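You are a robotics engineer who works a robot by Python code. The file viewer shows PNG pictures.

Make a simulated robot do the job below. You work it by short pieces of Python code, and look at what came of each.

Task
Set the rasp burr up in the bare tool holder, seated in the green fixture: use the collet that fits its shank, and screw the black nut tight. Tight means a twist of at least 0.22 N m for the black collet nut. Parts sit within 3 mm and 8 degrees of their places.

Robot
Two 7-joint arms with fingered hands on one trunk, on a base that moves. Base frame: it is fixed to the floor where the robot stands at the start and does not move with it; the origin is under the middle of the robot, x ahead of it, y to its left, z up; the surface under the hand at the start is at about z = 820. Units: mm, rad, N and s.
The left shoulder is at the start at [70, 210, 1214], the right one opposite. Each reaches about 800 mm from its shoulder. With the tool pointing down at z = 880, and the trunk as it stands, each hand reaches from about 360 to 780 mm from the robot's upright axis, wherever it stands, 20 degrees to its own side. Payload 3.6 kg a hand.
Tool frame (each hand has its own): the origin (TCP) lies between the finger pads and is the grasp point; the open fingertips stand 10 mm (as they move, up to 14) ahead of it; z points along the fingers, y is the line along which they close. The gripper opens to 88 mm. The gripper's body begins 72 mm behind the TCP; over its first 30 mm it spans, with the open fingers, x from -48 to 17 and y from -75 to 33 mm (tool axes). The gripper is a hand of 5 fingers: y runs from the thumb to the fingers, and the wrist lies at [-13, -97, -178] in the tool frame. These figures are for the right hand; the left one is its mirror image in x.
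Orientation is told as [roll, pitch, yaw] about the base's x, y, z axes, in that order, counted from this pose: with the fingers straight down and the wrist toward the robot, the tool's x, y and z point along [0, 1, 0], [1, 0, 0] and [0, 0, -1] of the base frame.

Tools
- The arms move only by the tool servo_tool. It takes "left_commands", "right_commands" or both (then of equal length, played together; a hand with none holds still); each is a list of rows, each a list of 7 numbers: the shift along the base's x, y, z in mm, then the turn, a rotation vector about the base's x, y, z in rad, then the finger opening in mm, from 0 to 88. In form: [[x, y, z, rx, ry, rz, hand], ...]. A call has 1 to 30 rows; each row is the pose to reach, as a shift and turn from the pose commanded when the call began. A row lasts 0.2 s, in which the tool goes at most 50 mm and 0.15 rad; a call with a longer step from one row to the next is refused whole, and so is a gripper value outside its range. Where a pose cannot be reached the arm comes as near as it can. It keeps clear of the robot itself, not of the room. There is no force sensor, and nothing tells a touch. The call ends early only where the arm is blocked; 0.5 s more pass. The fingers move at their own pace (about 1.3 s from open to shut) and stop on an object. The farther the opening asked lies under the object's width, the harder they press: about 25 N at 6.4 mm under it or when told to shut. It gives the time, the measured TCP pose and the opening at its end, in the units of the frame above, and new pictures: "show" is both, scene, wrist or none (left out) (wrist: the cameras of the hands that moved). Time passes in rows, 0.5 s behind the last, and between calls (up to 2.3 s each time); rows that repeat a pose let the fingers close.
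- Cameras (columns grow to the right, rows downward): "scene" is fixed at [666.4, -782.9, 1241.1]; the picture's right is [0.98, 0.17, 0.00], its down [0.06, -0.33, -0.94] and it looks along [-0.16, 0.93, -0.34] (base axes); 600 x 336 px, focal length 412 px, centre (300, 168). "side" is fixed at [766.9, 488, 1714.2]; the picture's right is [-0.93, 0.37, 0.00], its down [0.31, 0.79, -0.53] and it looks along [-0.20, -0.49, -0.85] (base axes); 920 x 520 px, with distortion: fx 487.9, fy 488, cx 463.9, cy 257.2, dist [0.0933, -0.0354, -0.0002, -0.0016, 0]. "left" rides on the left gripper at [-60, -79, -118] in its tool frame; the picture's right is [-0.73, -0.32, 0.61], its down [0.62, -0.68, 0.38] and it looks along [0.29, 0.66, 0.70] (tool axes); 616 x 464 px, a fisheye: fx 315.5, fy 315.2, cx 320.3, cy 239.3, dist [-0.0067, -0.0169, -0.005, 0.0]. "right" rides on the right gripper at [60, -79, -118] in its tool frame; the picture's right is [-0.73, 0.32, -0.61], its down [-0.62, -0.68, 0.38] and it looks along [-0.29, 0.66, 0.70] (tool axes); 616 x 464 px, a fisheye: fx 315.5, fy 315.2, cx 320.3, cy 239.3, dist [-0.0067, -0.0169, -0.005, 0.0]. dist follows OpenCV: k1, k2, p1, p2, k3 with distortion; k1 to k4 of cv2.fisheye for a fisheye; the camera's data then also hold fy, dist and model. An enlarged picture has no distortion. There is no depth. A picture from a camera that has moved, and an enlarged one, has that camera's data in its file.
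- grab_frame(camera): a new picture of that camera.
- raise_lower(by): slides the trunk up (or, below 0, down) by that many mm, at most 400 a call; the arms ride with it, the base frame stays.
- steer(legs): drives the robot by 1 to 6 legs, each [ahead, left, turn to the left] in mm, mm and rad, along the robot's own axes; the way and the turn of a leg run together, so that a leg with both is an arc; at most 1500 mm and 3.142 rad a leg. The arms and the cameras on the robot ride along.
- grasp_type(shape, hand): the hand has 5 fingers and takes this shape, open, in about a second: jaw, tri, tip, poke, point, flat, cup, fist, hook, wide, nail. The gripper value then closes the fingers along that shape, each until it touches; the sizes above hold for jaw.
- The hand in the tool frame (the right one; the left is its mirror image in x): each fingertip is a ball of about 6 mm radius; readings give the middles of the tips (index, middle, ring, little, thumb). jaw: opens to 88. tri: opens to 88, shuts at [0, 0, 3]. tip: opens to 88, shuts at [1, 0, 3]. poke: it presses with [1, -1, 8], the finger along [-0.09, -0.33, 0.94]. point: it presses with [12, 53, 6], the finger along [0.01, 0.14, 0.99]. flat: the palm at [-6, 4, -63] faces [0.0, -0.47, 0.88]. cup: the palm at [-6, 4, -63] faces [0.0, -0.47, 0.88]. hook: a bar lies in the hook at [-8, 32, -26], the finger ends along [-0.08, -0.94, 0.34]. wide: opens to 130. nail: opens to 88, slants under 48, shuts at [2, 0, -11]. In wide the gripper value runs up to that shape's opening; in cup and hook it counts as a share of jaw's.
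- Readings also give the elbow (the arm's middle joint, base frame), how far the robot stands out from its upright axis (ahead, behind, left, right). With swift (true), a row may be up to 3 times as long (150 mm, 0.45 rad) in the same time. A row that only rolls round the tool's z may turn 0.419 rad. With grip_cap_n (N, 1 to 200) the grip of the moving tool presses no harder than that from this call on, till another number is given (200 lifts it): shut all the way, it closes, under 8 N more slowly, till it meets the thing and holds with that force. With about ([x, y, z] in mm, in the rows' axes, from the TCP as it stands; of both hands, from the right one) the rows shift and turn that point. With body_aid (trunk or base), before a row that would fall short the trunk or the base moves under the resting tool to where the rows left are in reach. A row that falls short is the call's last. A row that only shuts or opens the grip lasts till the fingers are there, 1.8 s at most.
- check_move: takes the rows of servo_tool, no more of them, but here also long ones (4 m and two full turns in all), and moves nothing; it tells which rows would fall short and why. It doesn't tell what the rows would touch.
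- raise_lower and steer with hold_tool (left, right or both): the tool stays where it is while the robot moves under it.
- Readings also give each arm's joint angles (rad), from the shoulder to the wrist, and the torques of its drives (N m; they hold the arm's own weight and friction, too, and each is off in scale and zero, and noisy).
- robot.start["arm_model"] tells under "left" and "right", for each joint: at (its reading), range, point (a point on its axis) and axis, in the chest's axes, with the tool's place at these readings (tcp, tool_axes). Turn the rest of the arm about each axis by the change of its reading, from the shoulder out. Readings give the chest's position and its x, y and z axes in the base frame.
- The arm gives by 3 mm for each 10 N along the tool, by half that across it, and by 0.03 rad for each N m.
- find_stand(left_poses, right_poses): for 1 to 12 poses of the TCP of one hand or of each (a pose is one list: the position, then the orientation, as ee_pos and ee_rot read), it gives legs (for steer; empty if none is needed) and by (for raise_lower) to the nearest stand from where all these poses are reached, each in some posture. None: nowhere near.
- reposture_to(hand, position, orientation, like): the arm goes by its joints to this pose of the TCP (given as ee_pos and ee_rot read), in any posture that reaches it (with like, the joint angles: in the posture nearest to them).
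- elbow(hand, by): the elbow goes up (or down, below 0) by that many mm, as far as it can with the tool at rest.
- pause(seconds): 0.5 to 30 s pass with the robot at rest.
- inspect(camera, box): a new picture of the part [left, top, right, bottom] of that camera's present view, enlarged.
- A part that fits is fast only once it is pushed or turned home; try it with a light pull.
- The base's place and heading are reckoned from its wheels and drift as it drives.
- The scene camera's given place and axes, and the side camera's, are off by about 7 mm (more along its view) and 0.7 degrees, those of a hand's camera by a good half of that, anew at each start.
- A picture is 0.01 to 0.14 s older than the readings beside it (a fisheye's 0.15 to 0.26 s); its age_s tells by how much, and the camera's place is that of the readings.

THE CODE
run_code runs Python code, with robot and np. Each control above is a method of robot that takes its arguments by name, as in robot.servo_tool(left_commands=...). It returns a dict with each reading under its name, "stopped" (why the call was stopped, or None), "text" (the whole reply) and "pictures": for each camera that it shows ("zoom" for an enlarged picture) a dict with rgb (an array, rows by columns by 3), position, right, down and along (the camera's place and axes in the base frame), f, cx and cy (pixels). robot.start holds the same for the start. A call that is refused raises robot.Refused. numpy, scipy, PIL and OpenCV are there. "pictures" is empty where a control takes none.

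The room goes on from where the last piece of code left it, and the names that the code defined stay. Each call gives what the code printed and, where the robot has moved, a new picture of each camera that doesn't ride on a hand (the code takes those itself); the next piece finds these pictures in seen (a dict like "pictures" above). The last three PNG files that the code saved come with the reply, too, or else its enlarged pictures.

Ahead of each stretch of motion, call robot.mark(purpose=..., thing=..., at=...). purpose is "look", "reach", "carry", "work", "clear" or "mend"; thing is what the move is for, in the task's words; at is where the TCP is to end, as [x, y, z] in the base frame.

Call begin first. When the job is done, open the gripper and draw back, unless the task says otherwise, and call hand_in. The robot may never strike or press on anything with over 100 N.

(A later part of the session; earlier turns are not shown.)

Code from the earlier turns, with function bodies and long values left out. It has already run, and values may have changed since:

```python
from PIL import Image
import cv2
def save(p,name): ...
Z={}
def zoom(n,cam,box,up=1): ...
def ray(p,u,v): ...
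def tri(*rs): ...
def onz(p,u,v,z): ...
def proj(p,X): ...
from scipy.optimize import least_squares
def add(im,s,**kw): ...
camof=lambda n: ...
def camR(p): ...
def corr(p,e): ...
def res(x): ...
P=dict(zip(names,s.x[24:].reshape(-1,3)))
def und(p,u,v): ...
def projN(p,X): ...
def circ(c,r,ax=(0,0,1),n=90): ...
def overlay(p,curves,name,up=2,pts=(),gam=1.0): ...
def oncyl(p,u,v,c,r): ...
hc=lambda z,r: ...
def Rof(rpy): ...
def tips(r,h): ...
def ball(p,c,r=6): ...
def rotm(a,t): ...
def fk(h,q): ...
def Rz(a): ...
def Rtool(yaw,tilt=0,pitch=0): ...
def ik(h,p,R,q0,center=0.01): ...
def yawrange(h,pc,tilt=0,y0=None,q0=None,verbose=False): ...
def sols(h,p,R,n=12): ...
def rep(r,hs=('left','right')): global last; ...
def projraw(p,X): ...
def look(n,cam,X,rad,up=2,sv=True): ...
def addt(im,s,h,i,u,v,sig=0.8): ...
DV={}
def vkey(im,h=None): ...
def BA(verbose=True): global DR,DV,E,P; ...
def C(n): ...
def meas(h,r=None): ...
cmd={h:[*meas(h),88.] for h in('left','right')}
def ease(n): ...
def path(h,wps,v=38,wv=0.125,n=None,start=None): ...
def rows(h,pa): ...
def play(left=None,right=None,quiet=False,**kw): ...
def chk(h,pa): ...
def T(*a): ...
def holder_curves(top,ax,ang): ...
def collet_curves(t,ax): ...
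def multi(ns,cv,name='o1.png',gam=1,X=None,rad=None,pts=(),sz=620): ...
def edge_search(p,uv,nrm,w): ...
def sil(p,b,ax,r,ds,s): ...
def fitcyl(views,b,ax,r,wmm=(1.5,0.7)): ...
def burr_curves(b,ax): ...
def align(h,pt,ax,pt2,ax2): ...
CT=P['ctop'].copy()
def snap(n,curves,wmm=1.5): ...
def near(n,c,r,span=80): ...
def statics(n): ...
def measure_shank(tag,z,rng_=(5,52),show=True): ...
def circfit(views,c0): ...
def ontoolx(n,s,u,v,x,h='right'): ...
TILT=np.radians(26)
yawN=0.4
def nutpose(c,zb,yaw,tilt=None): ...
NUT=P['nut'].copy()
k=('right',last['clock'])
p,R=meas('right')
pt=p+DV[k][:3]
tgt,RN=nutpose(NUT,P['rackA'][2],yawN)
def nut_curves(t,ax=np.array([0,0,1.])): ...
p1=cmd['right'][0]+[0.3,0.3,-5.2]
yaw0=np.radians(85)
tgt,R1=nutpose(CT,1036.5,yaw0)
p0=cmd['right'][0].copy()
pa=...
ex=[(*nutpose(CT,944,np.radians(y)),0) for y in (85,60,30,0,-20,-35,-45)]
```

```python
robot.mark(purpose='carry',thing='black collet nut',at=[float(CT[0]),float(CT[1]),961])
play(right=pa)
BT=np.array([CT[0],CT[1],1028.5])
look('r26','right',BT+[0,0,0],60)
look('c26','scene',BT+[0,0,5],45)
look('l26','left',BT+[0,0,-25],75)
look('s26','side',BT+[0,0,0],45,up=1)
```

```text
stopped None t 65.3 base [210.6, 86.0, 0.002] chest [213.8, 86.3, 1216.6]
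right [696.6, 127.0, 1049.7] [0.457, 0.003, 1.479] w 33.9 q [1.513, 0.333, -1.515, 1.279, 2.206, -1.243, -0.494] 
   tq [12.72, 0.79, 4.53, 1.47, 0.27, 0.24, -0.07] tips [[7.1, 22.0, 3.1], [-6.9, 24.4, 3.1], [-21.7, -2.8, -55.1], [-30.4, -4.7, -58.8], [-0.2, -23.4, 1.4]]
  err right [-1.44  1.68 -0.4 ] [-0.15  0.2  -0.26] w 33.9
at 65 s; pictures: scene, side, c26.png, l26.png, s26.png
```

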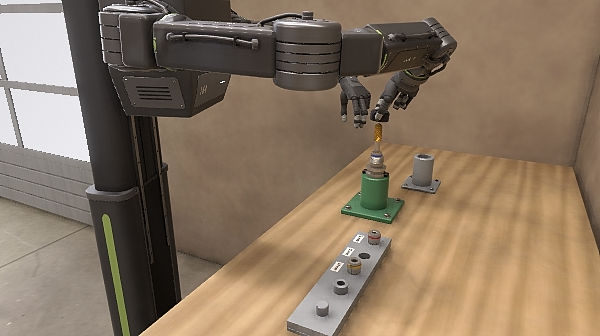

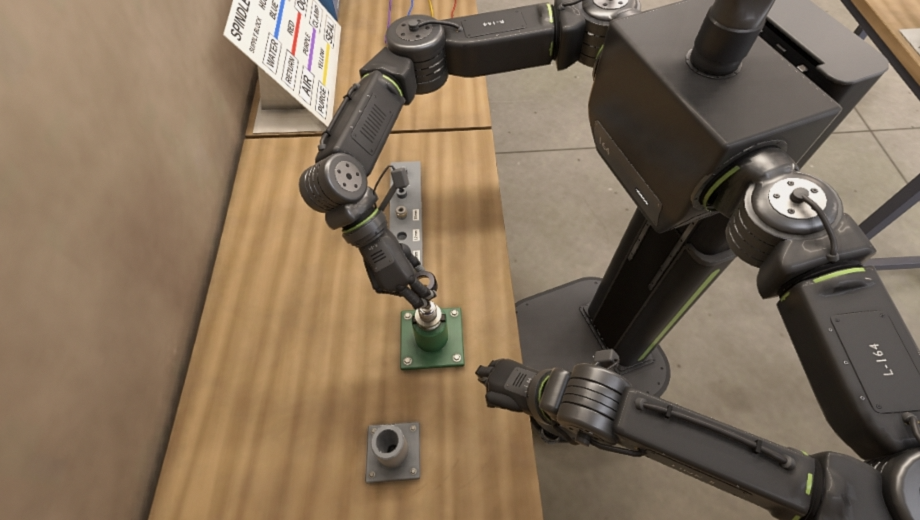

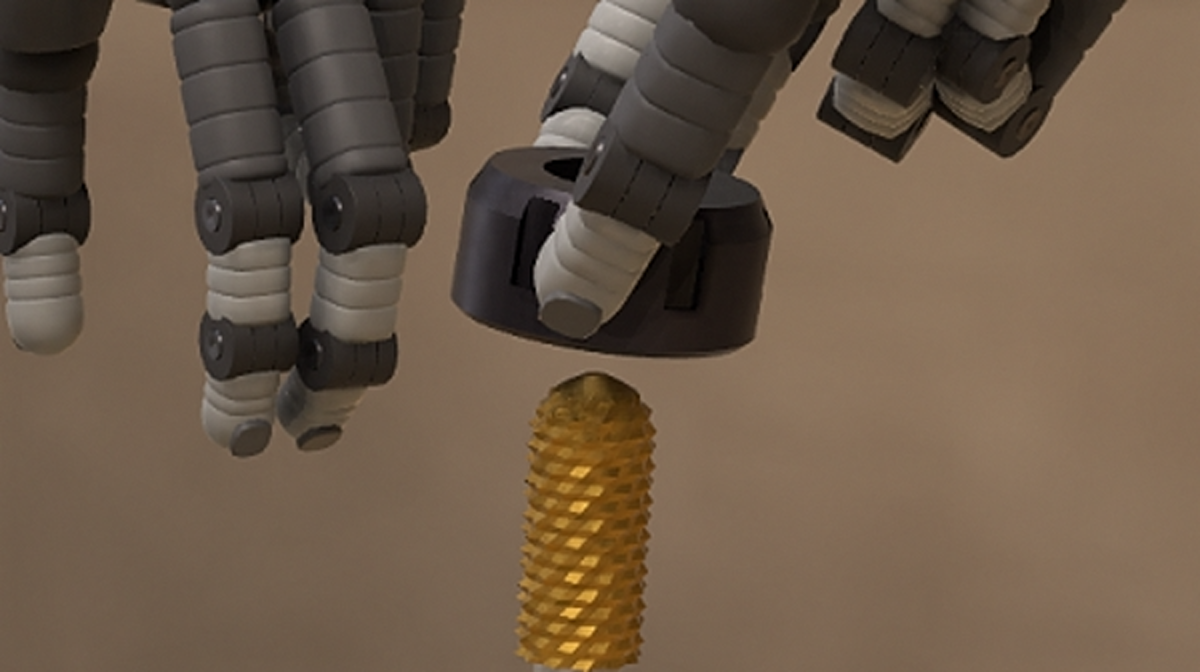

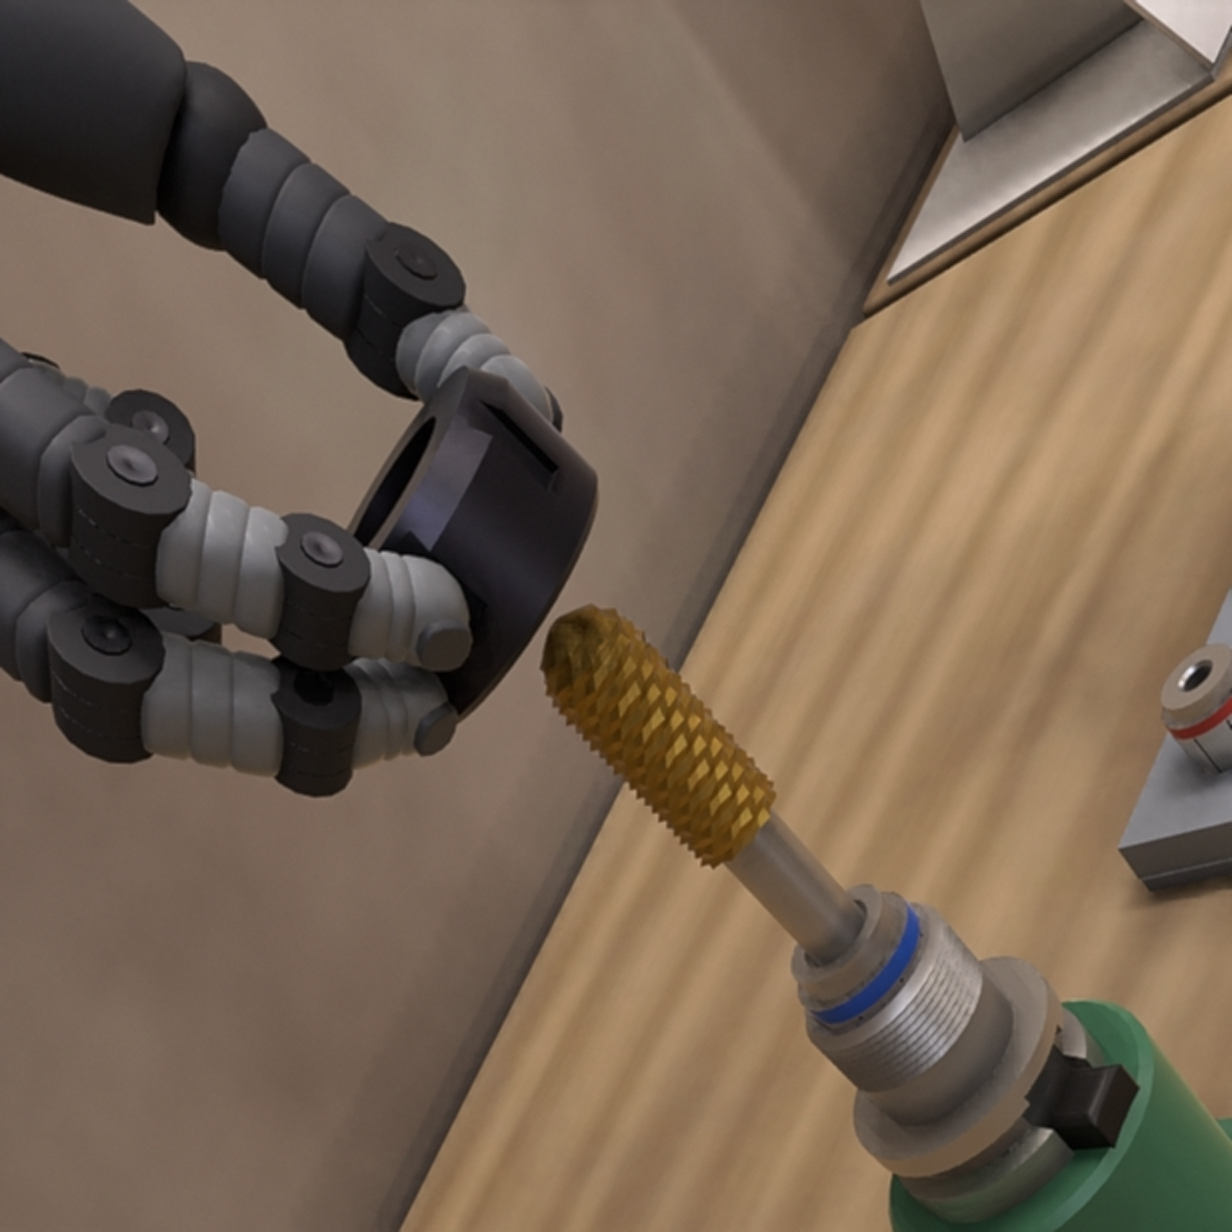

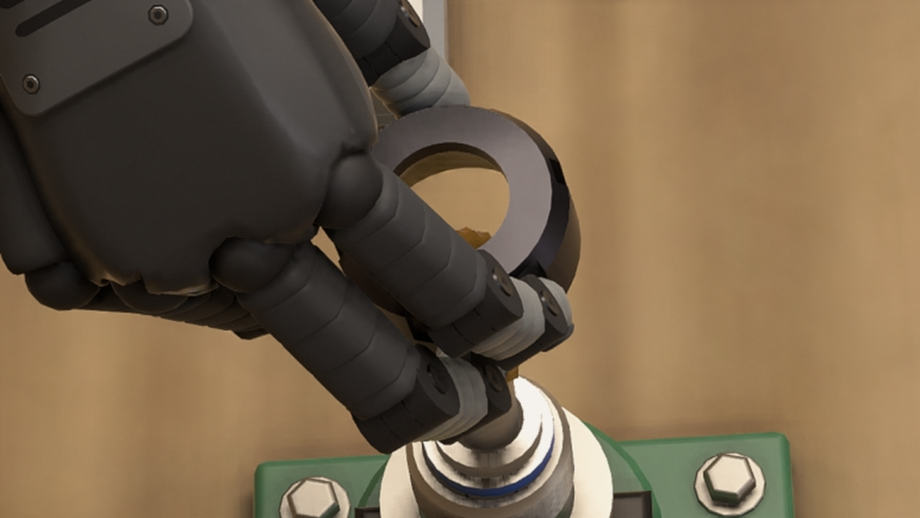

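```python
def gam(n,g=0.6,up=2):
    im=cv2.resize(np.ascontiguousarray(Z[n]['rgb']),None,fx=up,fy=up,interpolation=cv2.INTER_CUBIC);Image.fromarray((255*(im/255.)**g).astype(np.uint8)).save(n+'.png')
gam('r26')
```

```text
at 65 s; pictures: r26.png
```

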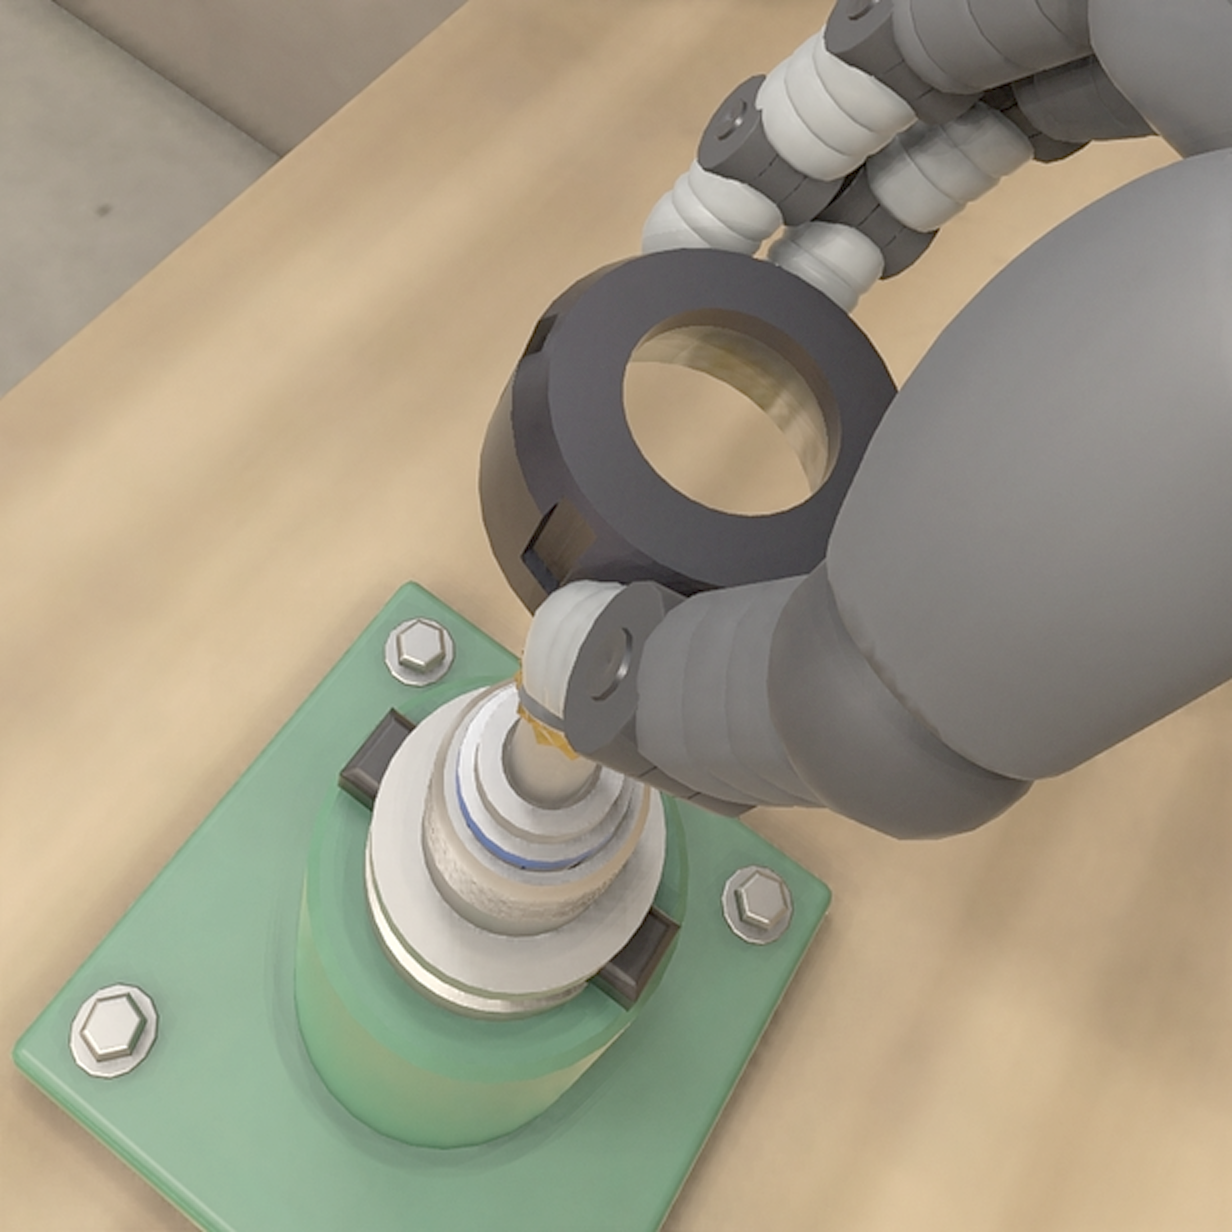

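```python
add('r26',2,b4=(420,641),b2=(113,1020),b3=(762,896),ctop=(552,763));add('s26',1,b1=(313,500),b2=(730,477));add('l26',2,c8=(1194,675),rackA=(1118,850))
BA(False);CT=P['ctop'].copy();print(CT,P['top'],snap('l26',statics('l26')))
def fitnut(picks,t0,a0=(0,0),h=19.5):
    def f(x):
        t=x[:3];ax=np.array([x[3],x[4],1]);ax/=np.linalg.norm(ax);r=[]
        for n,s,kind,pts in picks:
            d,rad={'h':(0,11.1),'t':(0,18.5),'b':(x[5],21),'c':(4.5,21)}[kind]
            p=CC[n];uv=projN(p,circ(t-ax*d,rad,ax,720));sc=p['f']/((t-p['position'])@p['along'])
            for u,v in pts:
                q=np.array([(u+.5)/s-.5,(v+.5)/s-.5]);i=np.linalg.norm(uv-q,axis=1).argmin();tg=uv[(i+1)%720]-uv[i-1];tg/=np.linalg.norm(tg)
                r.append(((q-uv[i])@[-tg[1],tg[0]])/sc)
        return np.r_[r,(x[5]-h)*0.3]
    CC={pk[0]:C(pk[0]) for pk in picks}
    s=least_squares(f,[*t0,*a0,h],loss='soft_l1',f_scale=0.3,x_scale=[1,1,1,.05,.05,1]);ax=np.array([s.x[3],s.x[4],1]);ax/=np.linalg.norm(ax)
    print('top',s.x[:3],'ax%',ax*100,'h',s.x[5],'res',s.fun.round(1));return s.x[:3],ax
picks=[('r26',2,'h',[(622,395),(640,455),(700,505),(760,517),(815,492),(842,430),(790,335),(700,309),(640,342)]),('s26',1,'h',[(509,190),(495,160),(460,144),(420,152),(507,215)]),
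('r26',2,'t',[(549,380),(560,455),(600,520),(660,568),(720,587),(690,249),(770,262),(850,320)]),('s26',1,'t',[(552,190),(535,145),(495,112),(545,240)]),
('c26',2,'b',[(453,300),(500,330),(620,353),(700,356),(750,345)]),('l26',2,'b',[(598,495),(580,560),(540,630),(500,680)]),('r26',2,'b',[(479,490),(490,545)]),
('c26',2,'t',[(493,157),(520,148),(758,190),(735,208)]),('l26',2,'t',[(466,366),(420,410),(380,475)])]
nt,nax=fitnut(picks,[698,126,1056],(0.07,0))
bt,e=T(('c26',2,594,374),('l26',2,566,619));print('burr tip',bt,e)
def nut_curves(t,ax=np.array([0,0,1.])): return [circ(t-ax*d,r,ax) for d,r in[(0,11.1),(0,18.5),(4.5,21),(19.5,21)]]
multi(['r26','s26','c26','l26'],nut_curves(nt,nax)+[circ(bt-[0,0,9],8.7)],X=nt-[0,0,14],rad=34,gam=0.6,sz=480)
```

```text
[697.11 125.1  963.05] [697.24 124.88 954.07] [ 3.66  0.1  -0.2 ]
top [ 699.27  129.85 1055.87] ax% [ 7.95  0.8  99.68] h 20.065200316490188 res [-0.2 -0.1 -0.   0.2  0.3  0.5  0.4  0.2 -0.1  0.5  1.4  1.5  1.  -0.  -0.4 -0.3 -0.1  0.1 -0.1  0.   0.2 -0.1  0.4  0.9  1.7  0.4 -0.3 -0.1 -0.
  0.1 -0.1 -0.3  0.3  0.3 -0.1 -0.2 -0.3 -0.3 -0.2 -0.4  0.6  0.3 -0.1 -0.7  0.2]
burr tip [ 696.21  123.79 1028.66] [0.7, 0.7]
at 65 s; pictures: o1.png
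```

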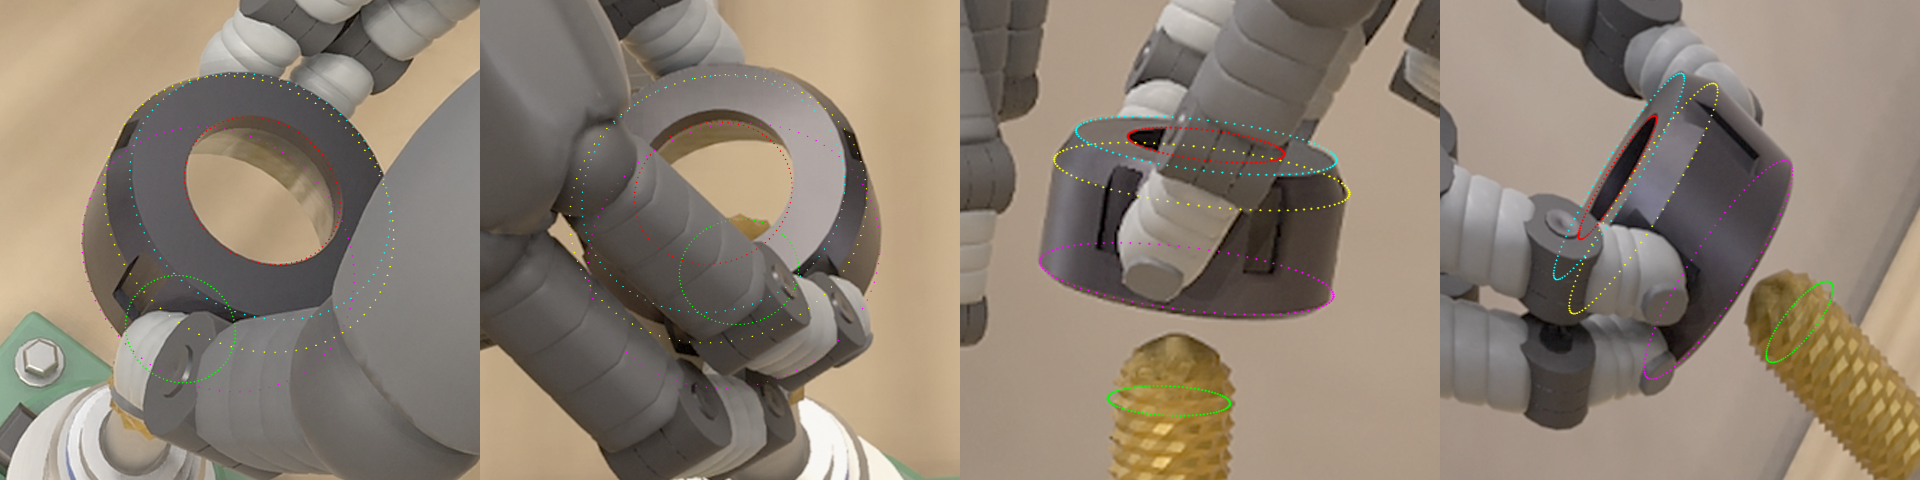

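```python
p1,R1=align('right',nt+[0,-0.8,0],nax,np.array([696.6,124.5,1026.]),[0.012,0,1]);print(p1-cmd['right'][0])
pa=path('right',[(p1+[0,0,16],R1,0),(p1,R1,0)],v=8)
play(right=pa)
look('r27','right',BT+[0,0,-20],55,sv=False);gam('r27')
look('c27','scene',BT+[0,0,-25],55,sv=False);gam('c27',0.7)
look('l27','left',BT+[0,0,-35],60,sv=False)
look('s27','side',BT+[0,0,-20],45,sv=False);gam('s27',0.7,1)
```

```text
[ -2.25  -4.5  -30.11]
stopped None t 66.8 base [210.6, 86.0, 0.002] chest [213.7, 86.2, 1216.6]
right [696.6, 119.6, 1019.9] [0.389, -0.014, 1.479] w 33.9 q [1.468, 0.382, -1.525, 1.354, 2.133, -1.159, -0.525] 
   tq [12.42, 0.56, 4.59, 1.32, 0.17, 0.25, -0.1] tips [[7.1, 22.0, 3.1], [-6.9, 24.4, 3.1], [-21.7, -2.8, -55.1], [-30.4, -4.7, -58.8], [-0.2, -23.4, 1.4]]
  err right [ 0.8  -1.22 -0.09] [ 0.02  0.1  -0.28] w 33.9
at 67 s; pictures: scene, side, r27.png, c27.png, s27.png
```

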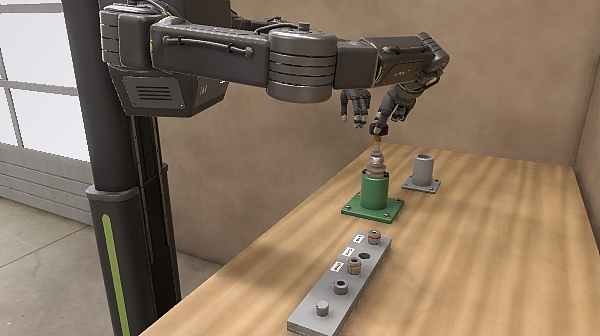

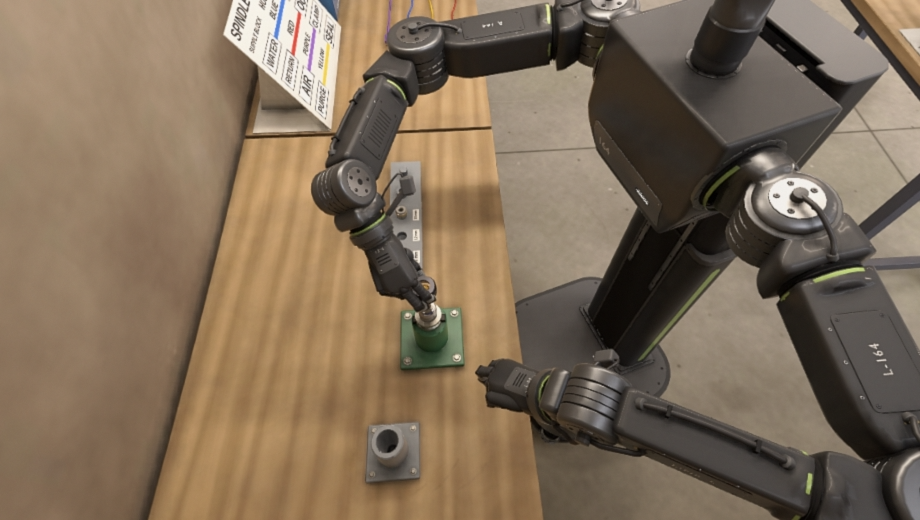

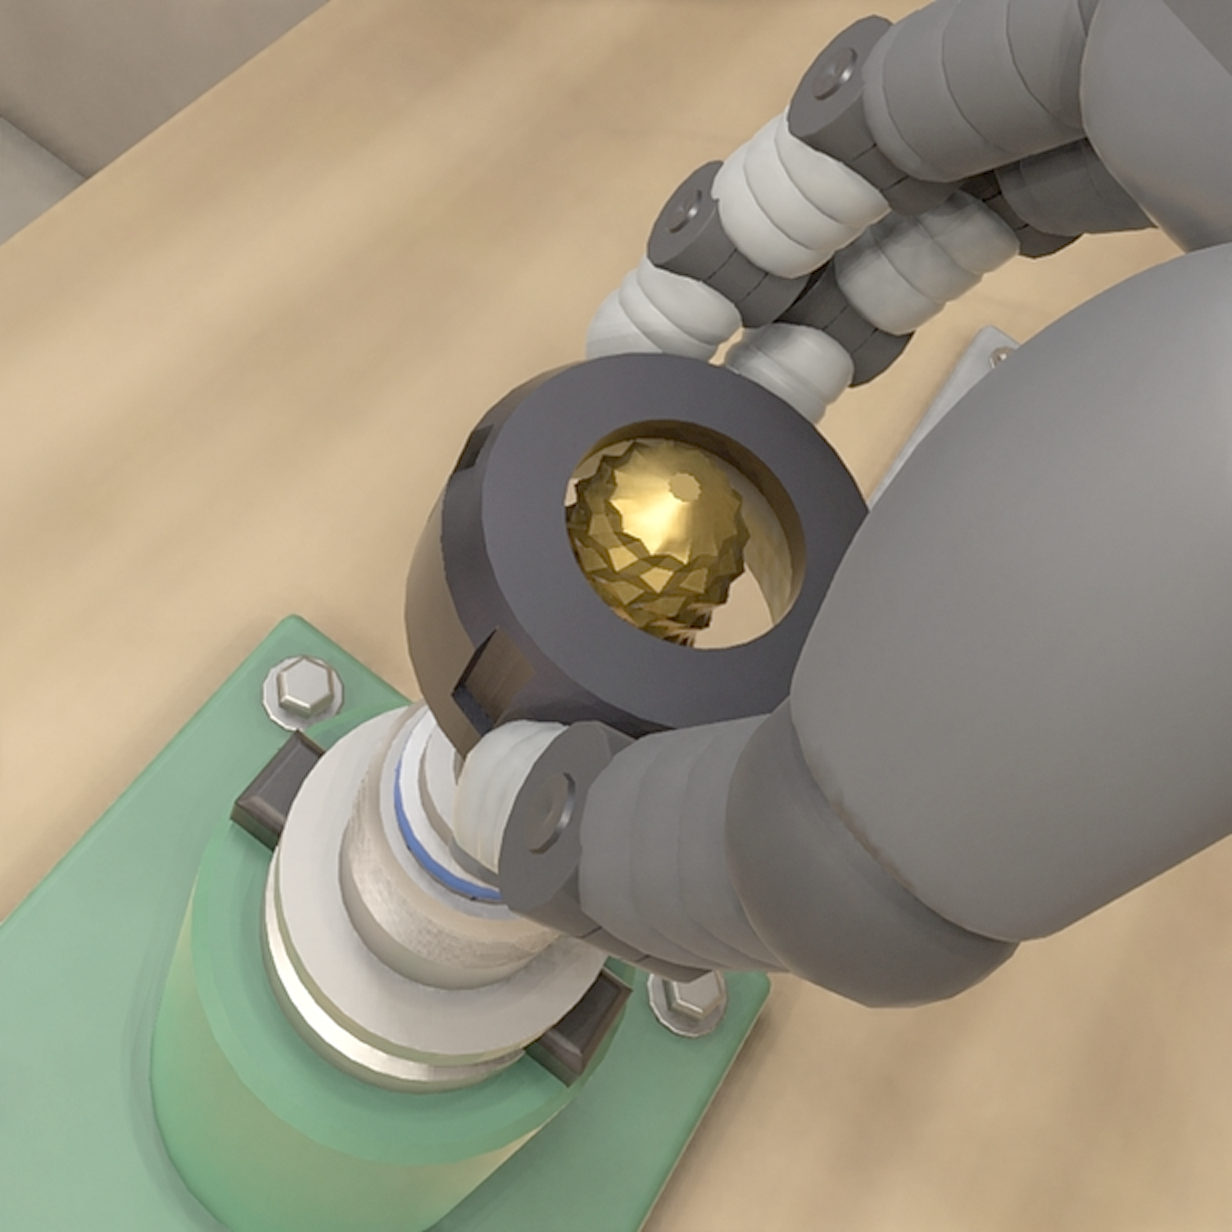

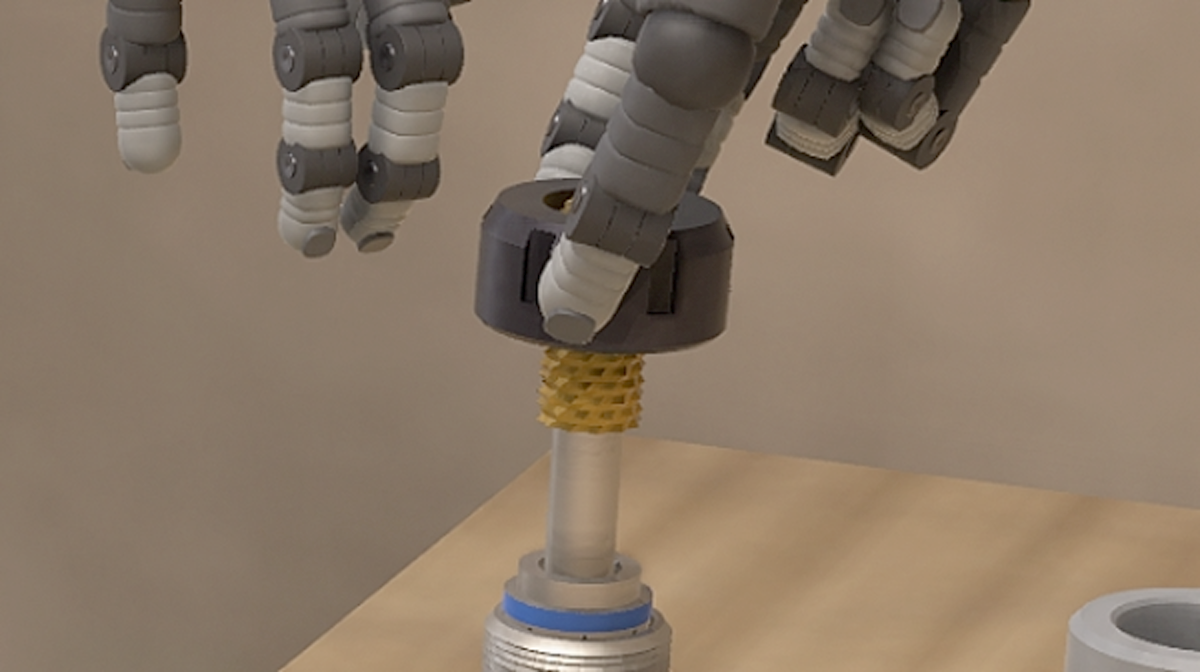

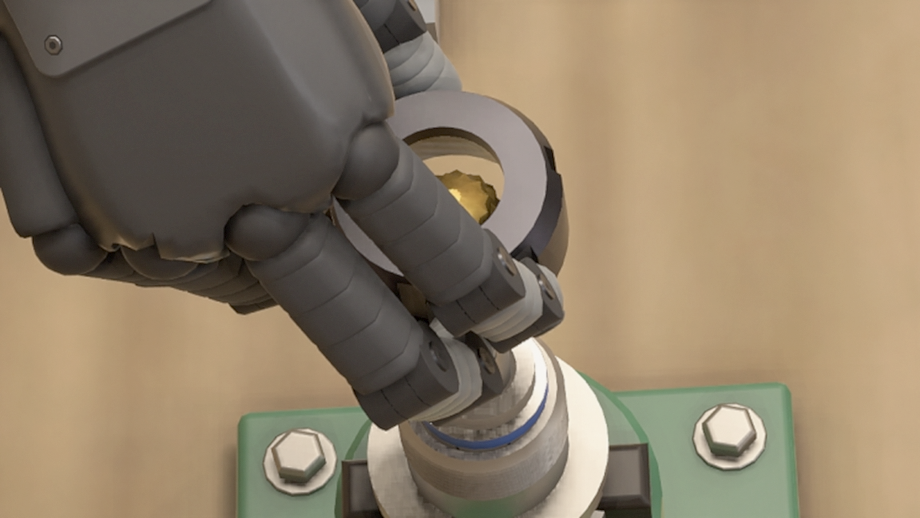

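```python
add('r27',2,b4=(304,684),b3=(697,994));add('s27',1,b1=(297,453),b2=(728,430))
BA(False)
picks=[('r27',2,'h',[(564,510),(580,575),(630,625),(710,649),(770,630),(806,565),(770,465),(665,420),(590,450)]),('s27',1,'h',[(505,175),(492,147),(455,128),(415,133),(498,205)]),
('r27',2,'t',[(481,500),(495,580),(540,655),(600,705),(680,729),(640,353),(730,370),(820,435)]),('s27',1,'t',[(547,175),(530,130),(490,99),(535,228),(430,92)]),
('c27',2,'b',[(476,315),(520,338),(620,351),(680,349),(720,336)]),('r27',2,'b',[(405,600),(415,670),(445,730)]),
('c27',2,'t',[(497,195),(530,182),(720,208),(700,228)])]
nt,nax=fitnut(picks,[697,122,1026],(0.01,0),20)
bt=onz(C('r27'),684/2-.25,487/2-.25,1028.6);print('tip by right cam',bt,bt-nt)
print('tip side',onz(C('s27'),452,195,1028.6), 'tri',T(('r27',2,684,487),('s27',1,452,195)))
multi(['r27','s27','c27','l27'],nut_curves(nt,nax)+[circ(bt-[0,0,9],8.7),circ(bt,1.4)],X=nt-[0,0,14],rad=34,gam=0.6,sz=480)
```

```text
top [ 698.25  121.11 1028.34] ax% [-0.28  1.55 99.99] h 20.590582538810853 res [-0.3 -0.1 -0.1  0.1  0.2  0.1  0.3 -0.  -0.3  0.7  0.8  0.5  0.1  0.2 -0.5 -0.5 -0.1  0.2 -0.1 -0.1 -0.  -0.3  0.5  0.6  0.5  0.5  0.1  0.1 -0.1
  0.2  0.4 -0.  -0.4 -0.9 -1.3  0.2 -0.5 -0.2  1.7  0.2]
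tip by right cam [ 697.15  124.95 1028.6 ] [-1.1   3.84  0.26]
tip side [ 696.42  123.83 1028.6 ] tri (array([ 696.76,  124.31, 1029.59]), [0.2, 0.2])
at 67 s; pictures: o1.png
```

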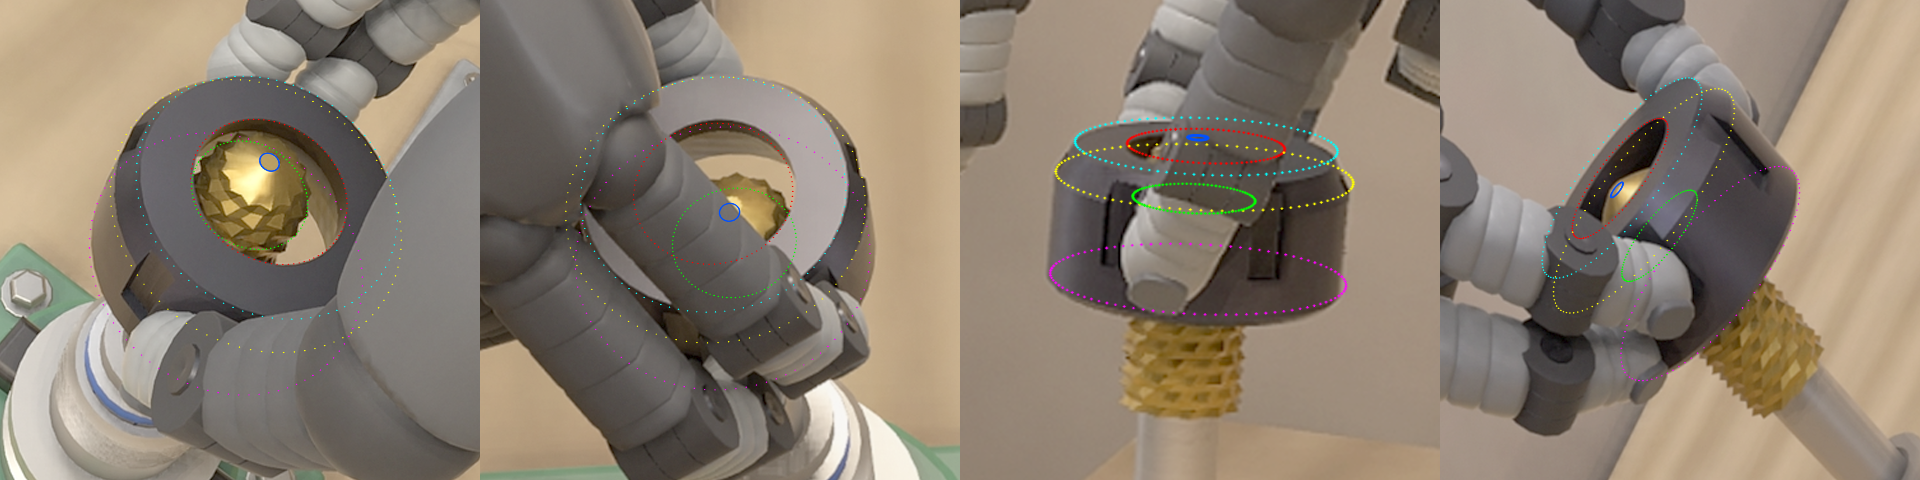

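```python
p0,R1,_=cmd['right'];p0=p0.copy()
pa=[(p0+[-0.7,2.2,-0.5],R1,0),(p0+[-1.1,3.3,-3],R1,0)]
pa+=path('right',[(p0+[-1.1,3.6,-49],R1,0)],v=9,start=pa[-1])
play(right=pa)
look('r28','right',CT+[0,0,5],55,sv=False);gam('r28')
look('c28','scene',CT+[0,0,0],40,sv=False);gam('c28',0.7)
look('l28','left',CT+[0,0,15],65,sv=False);gam('l28',0.7)
look('s28','side',CT+[0,0,10],45,sv=False)
```

```text
stopped None t 69.2 base [210.6, 86.0, 0.002] chest [213.7, 86.3, 1216.3]
right [696.2, 125.1, 971.9] [0.391, -0.015, 1.481] w 32.9 q [1.393, 0.354, -1.562, 1.309, 2.108, -1.103, -0.592] 
   tq [12.57, 0.28, 4.42, 1.36, 0.25, 0.22, -0.06] tips [[7.1, 22.0, 3.1], [-8.3, 23.9, 2.3], [-21.7, -2.8, -55.1], [-30.4, -4.7, -58.8], [0.9, -24.0, 2.7]]
  err right [1.5  0.68 0.91] [ 0.08  0.21 -0.16] w 32.9
at 69 s; pictures: scene, side, r28.png, c28.png, l28.png
```

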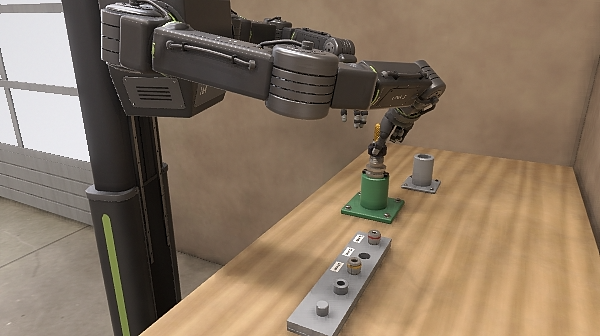

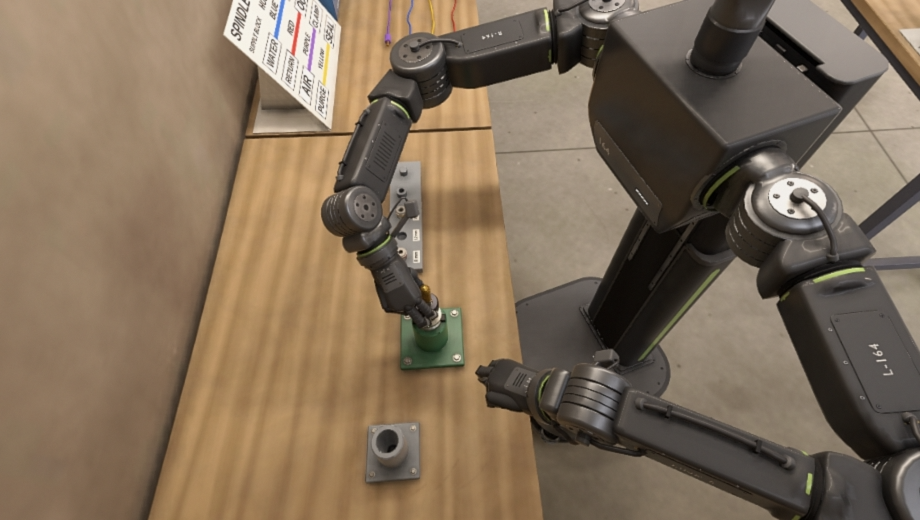

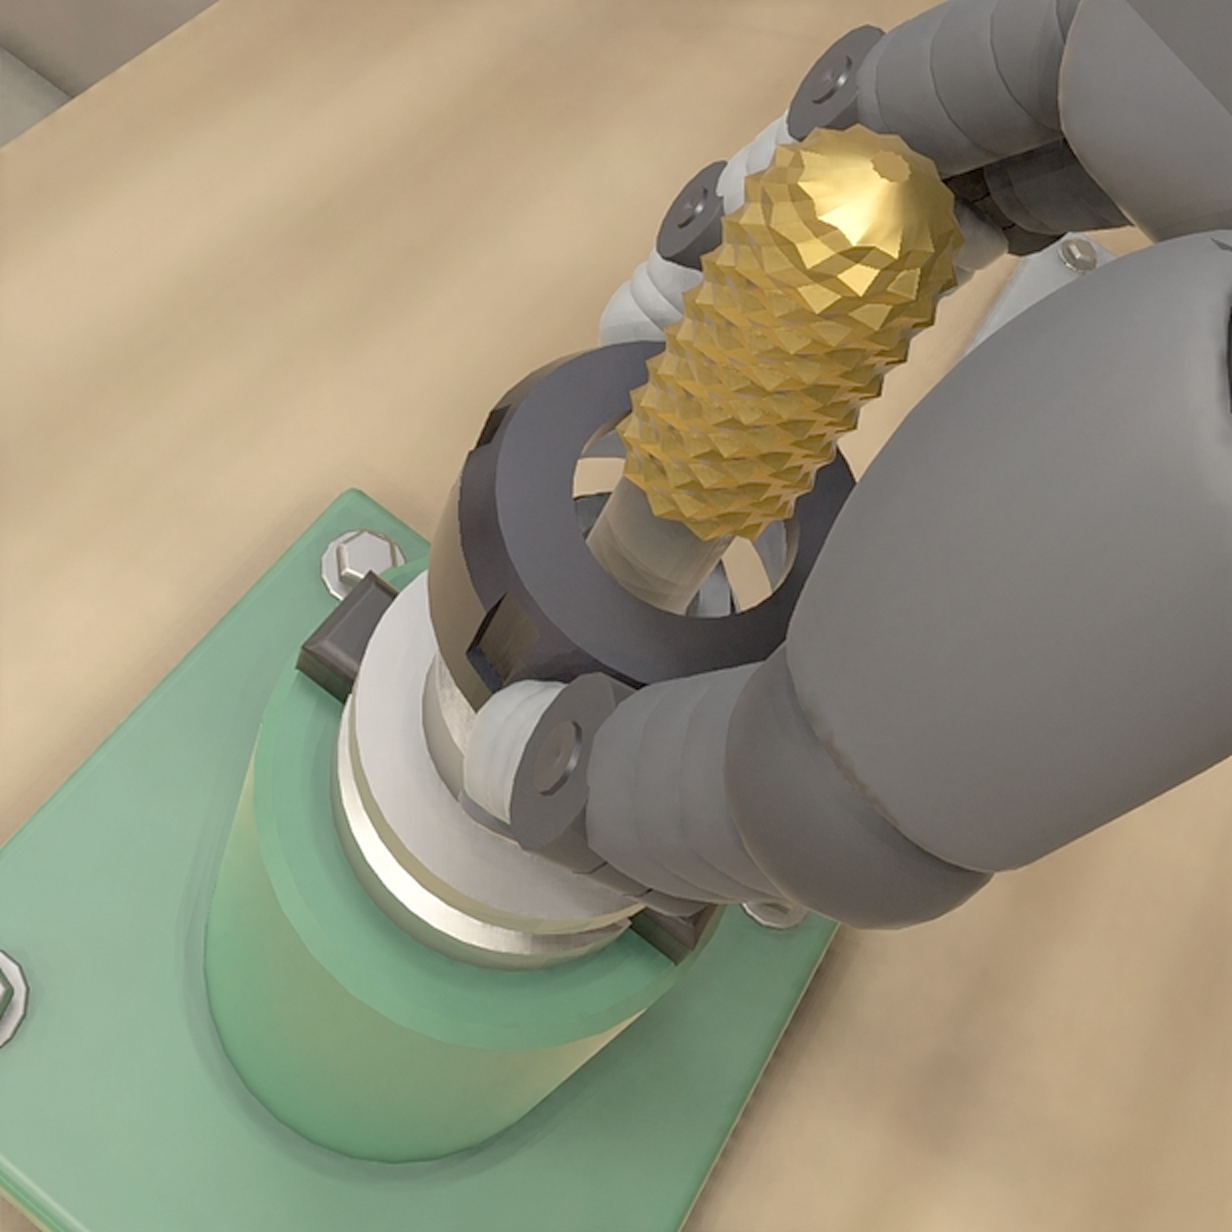

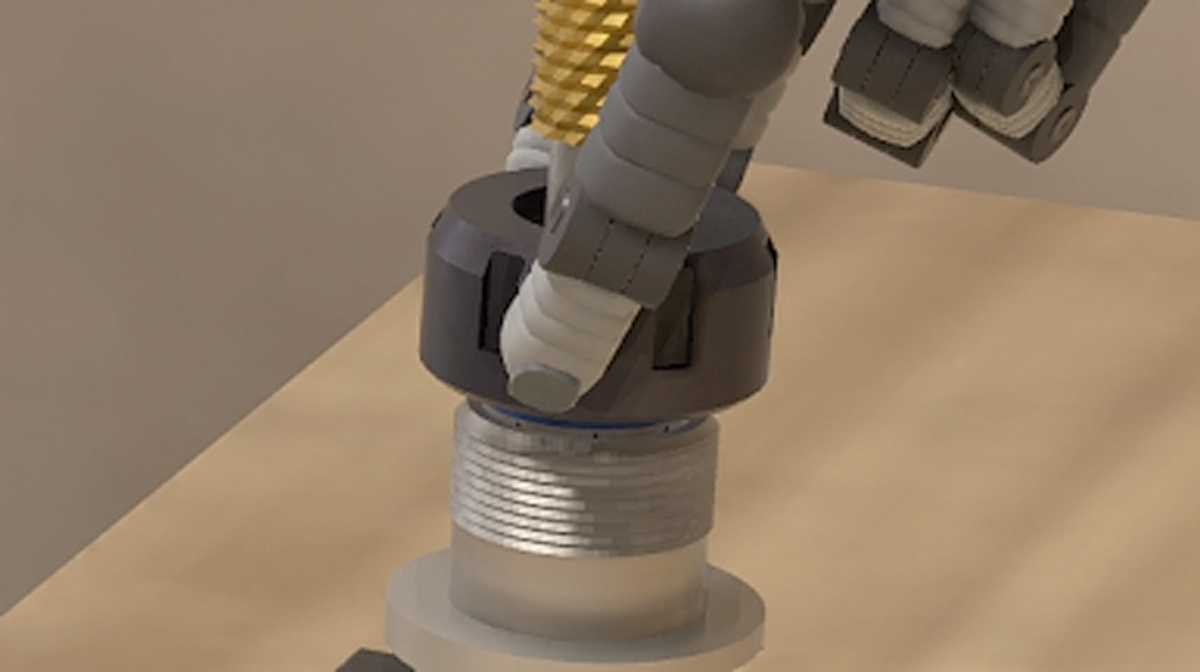

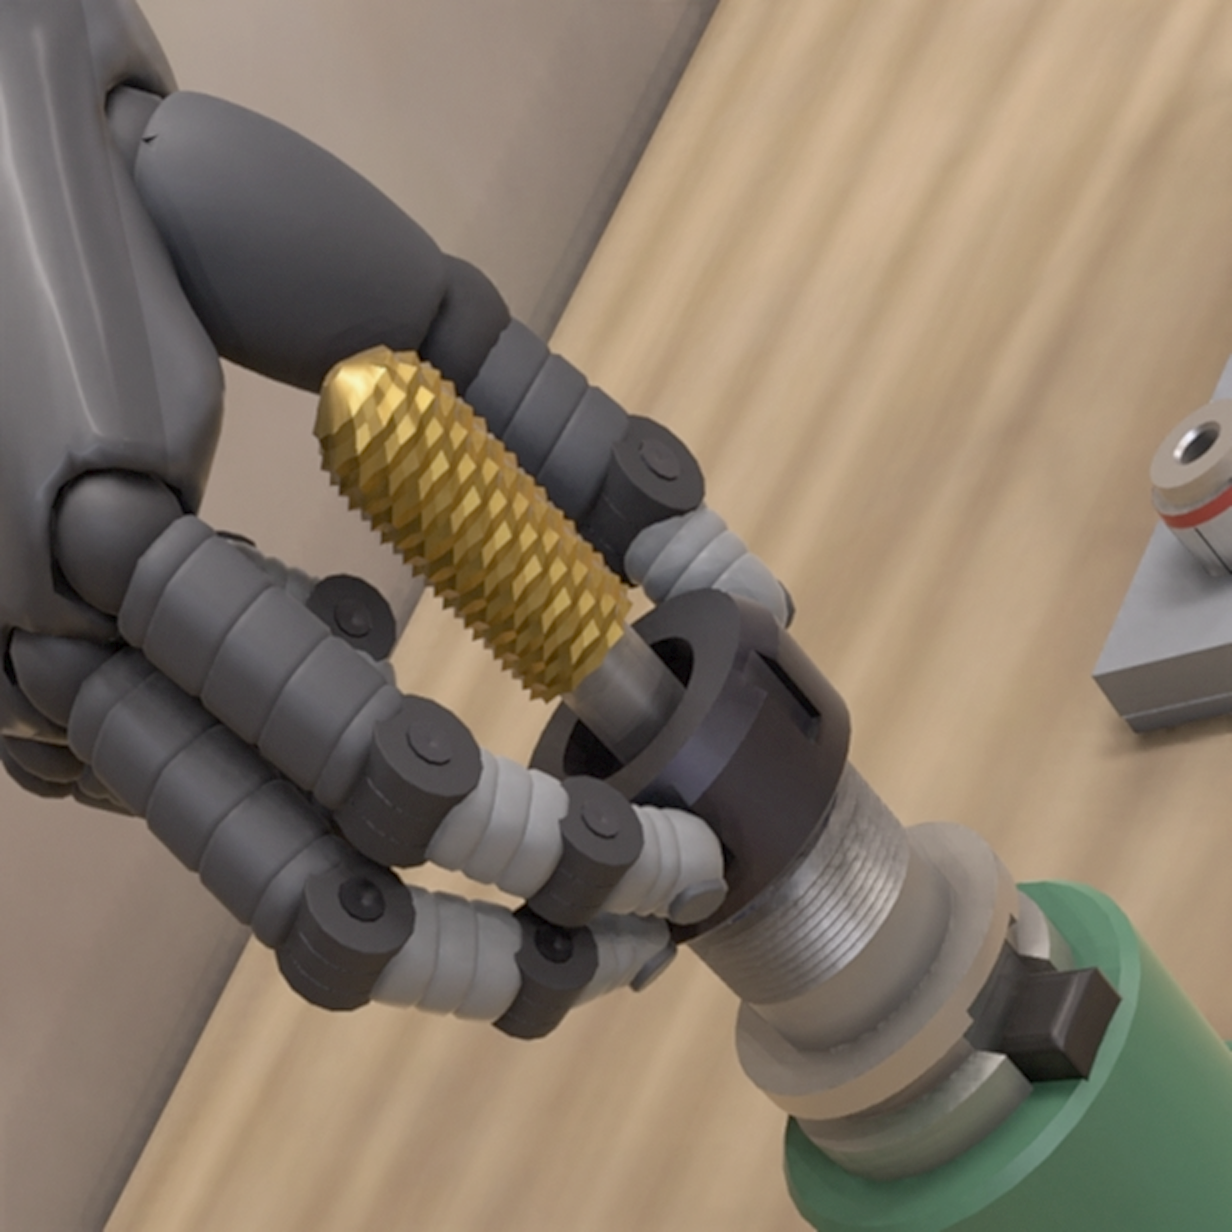

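```python
TOP=P['top'].copy();FL=np.array([696.9,125.2,TOP[2]-24.5])
def hstat(n,span=60): return [near(n,FL,23,span),near(n,FL-[0,0,5.2],23,span*0.7),near(n,P['fix']-[0,0,1.5],31.5,span)]
for n in['r28','l28']: print(n,snap(n,hstat(n),2.0))
picks=[('c28',2,'b',[(420,358),(450,388),(600,420),(680,417),(740,403),(768,380)]),('c28',2,'t',[(447,205),(470,181),(510,169),(480,240),(760,225),(735,245),(740,198)]),
('l28',2,'b',[(850,735),(835,790),(800,850),(750,905),(700,935)]),('l28',2,'t',[(742,625),(725,700),(680,770),(660,605),(700,590),(535,760)]),('l28',2,'h',[(693,660),(680,638),(665,725),(620,768),(566,760)]),
('r28',2,'h',[(573,490),(590,555),(650,603),(720,618),(775,592),(797,530),(595,432)]),('r28',2,'t',[(496,480),(512,560),(560,630),(640,678),(640,342),(560,372)]),('r28',2,'b',[(428,590),(440,660),(470,705)])]
nt,nax=fitnut(picks,[698,125,978],(0.01,0),20)
print('bottom',nt-20*nax,TOP)
multi(['r28','s28','c28','l28'],nut_curves(nt,nax)+[circ(FL,23),circ(TOP-[0,0,14],16),circ(P['fix']-[0,0,1.5],31.5)],X=nt-[0,0,28],rad=42,gam=0.6,sz=480)
```

```text
r28 [4.64 2.   0.9 ]
l28 [ 2.82 -0.5   0.5 ]
top [698.1  125.94 978.42] ax% [ 1.82 -0.93 99.98] h 19.25063179904409 res [-0.1  0.5  0.4  0.3  0.2  0.1  0.4 -0.2 -0.1  1.3 -0.1  0.1 -0.2 -0.1 -0.3 -0.2 -0.2 -0.7  0.4  0.9  1.3  0.4  0.4 -0.5  0.   0.6 -0.3 -0.7 -0.4
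 -0.1 -0.1 -0.5 -0.1  0.2  0.2  0.4 -0.2 -0.4 -0.5 -0.8  0.4 -0.1 -0.1  0.1 -0.3 -0.2]
bottom [697.74 126.13 958.43] [697.38 124.71 954.  ]
at 69 s; pictures: o1.png
```

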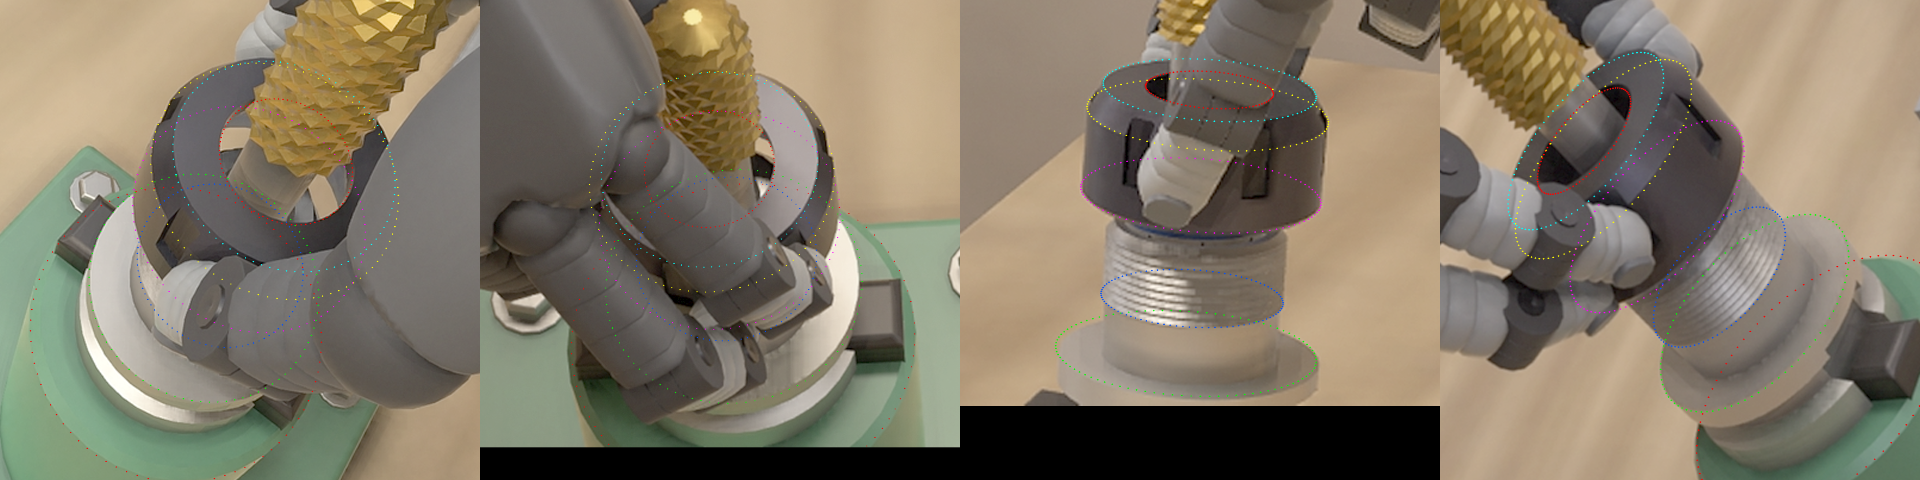

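```python
p0,R1,_=cmd['right'];p0=p0.copy()
pa=[(p0+[-0.4,-0.7,-2],R1,0),(p0+[-0.4,-0.7,-5],R1,0),(p0+[-0.4,-0.7,-7.5],R1,0),(p0+[-0.4,-0.7,-9.5],R1,0)]
play(right=pa)
def nutviews(tag,zt,extra=()):
    look('c'+tag,'scene',CT+[0,0,-5],40,sv=False);look('l'+tag,'left',CT+[0,0,-5],45,sv=False);look('s'+tag,'side',CT+[0,0,0],45,sv=False)
    snap('l'+tag,hstat('l'+tag),1.5)
    multi(['s'+tag,'c'+tag,'l'+tag],nut_curves(np.array([TOP[0],TOP[1]+0.2,zt]))+list(extra),X=TOP+[0,0,0],rad=32,gam=0.6)
nutviews('29',969)
```

```text
stopped None t 70.4 base [210.6, 86.0, 0.002] chest [213.7, 86.3, 1216.3]
right [695.9, 124.1, 962.4] [0.391, -0.015, 1.481] w 32.9 q [1.375, 0.353, -1.564, 1.304, 2.1, -1.094, -0.6] 
   tq [12.21, 0.73, 4.29, 1.82, 0.19, 0.28, -0.03] tips [[7.1, 22.0, 3.1], [-8.3, 23.9, 2.3], [-21.7, -2.8, -55.1], [-30.4, -4.7, -58.8], [-0.4, -23.8, 3.0]]
  err right [1.6  0.38 0.91] [ 0.08  0.21 -0.16] w 32.9
at 70 s; pictures: scene, side, o1.png
```

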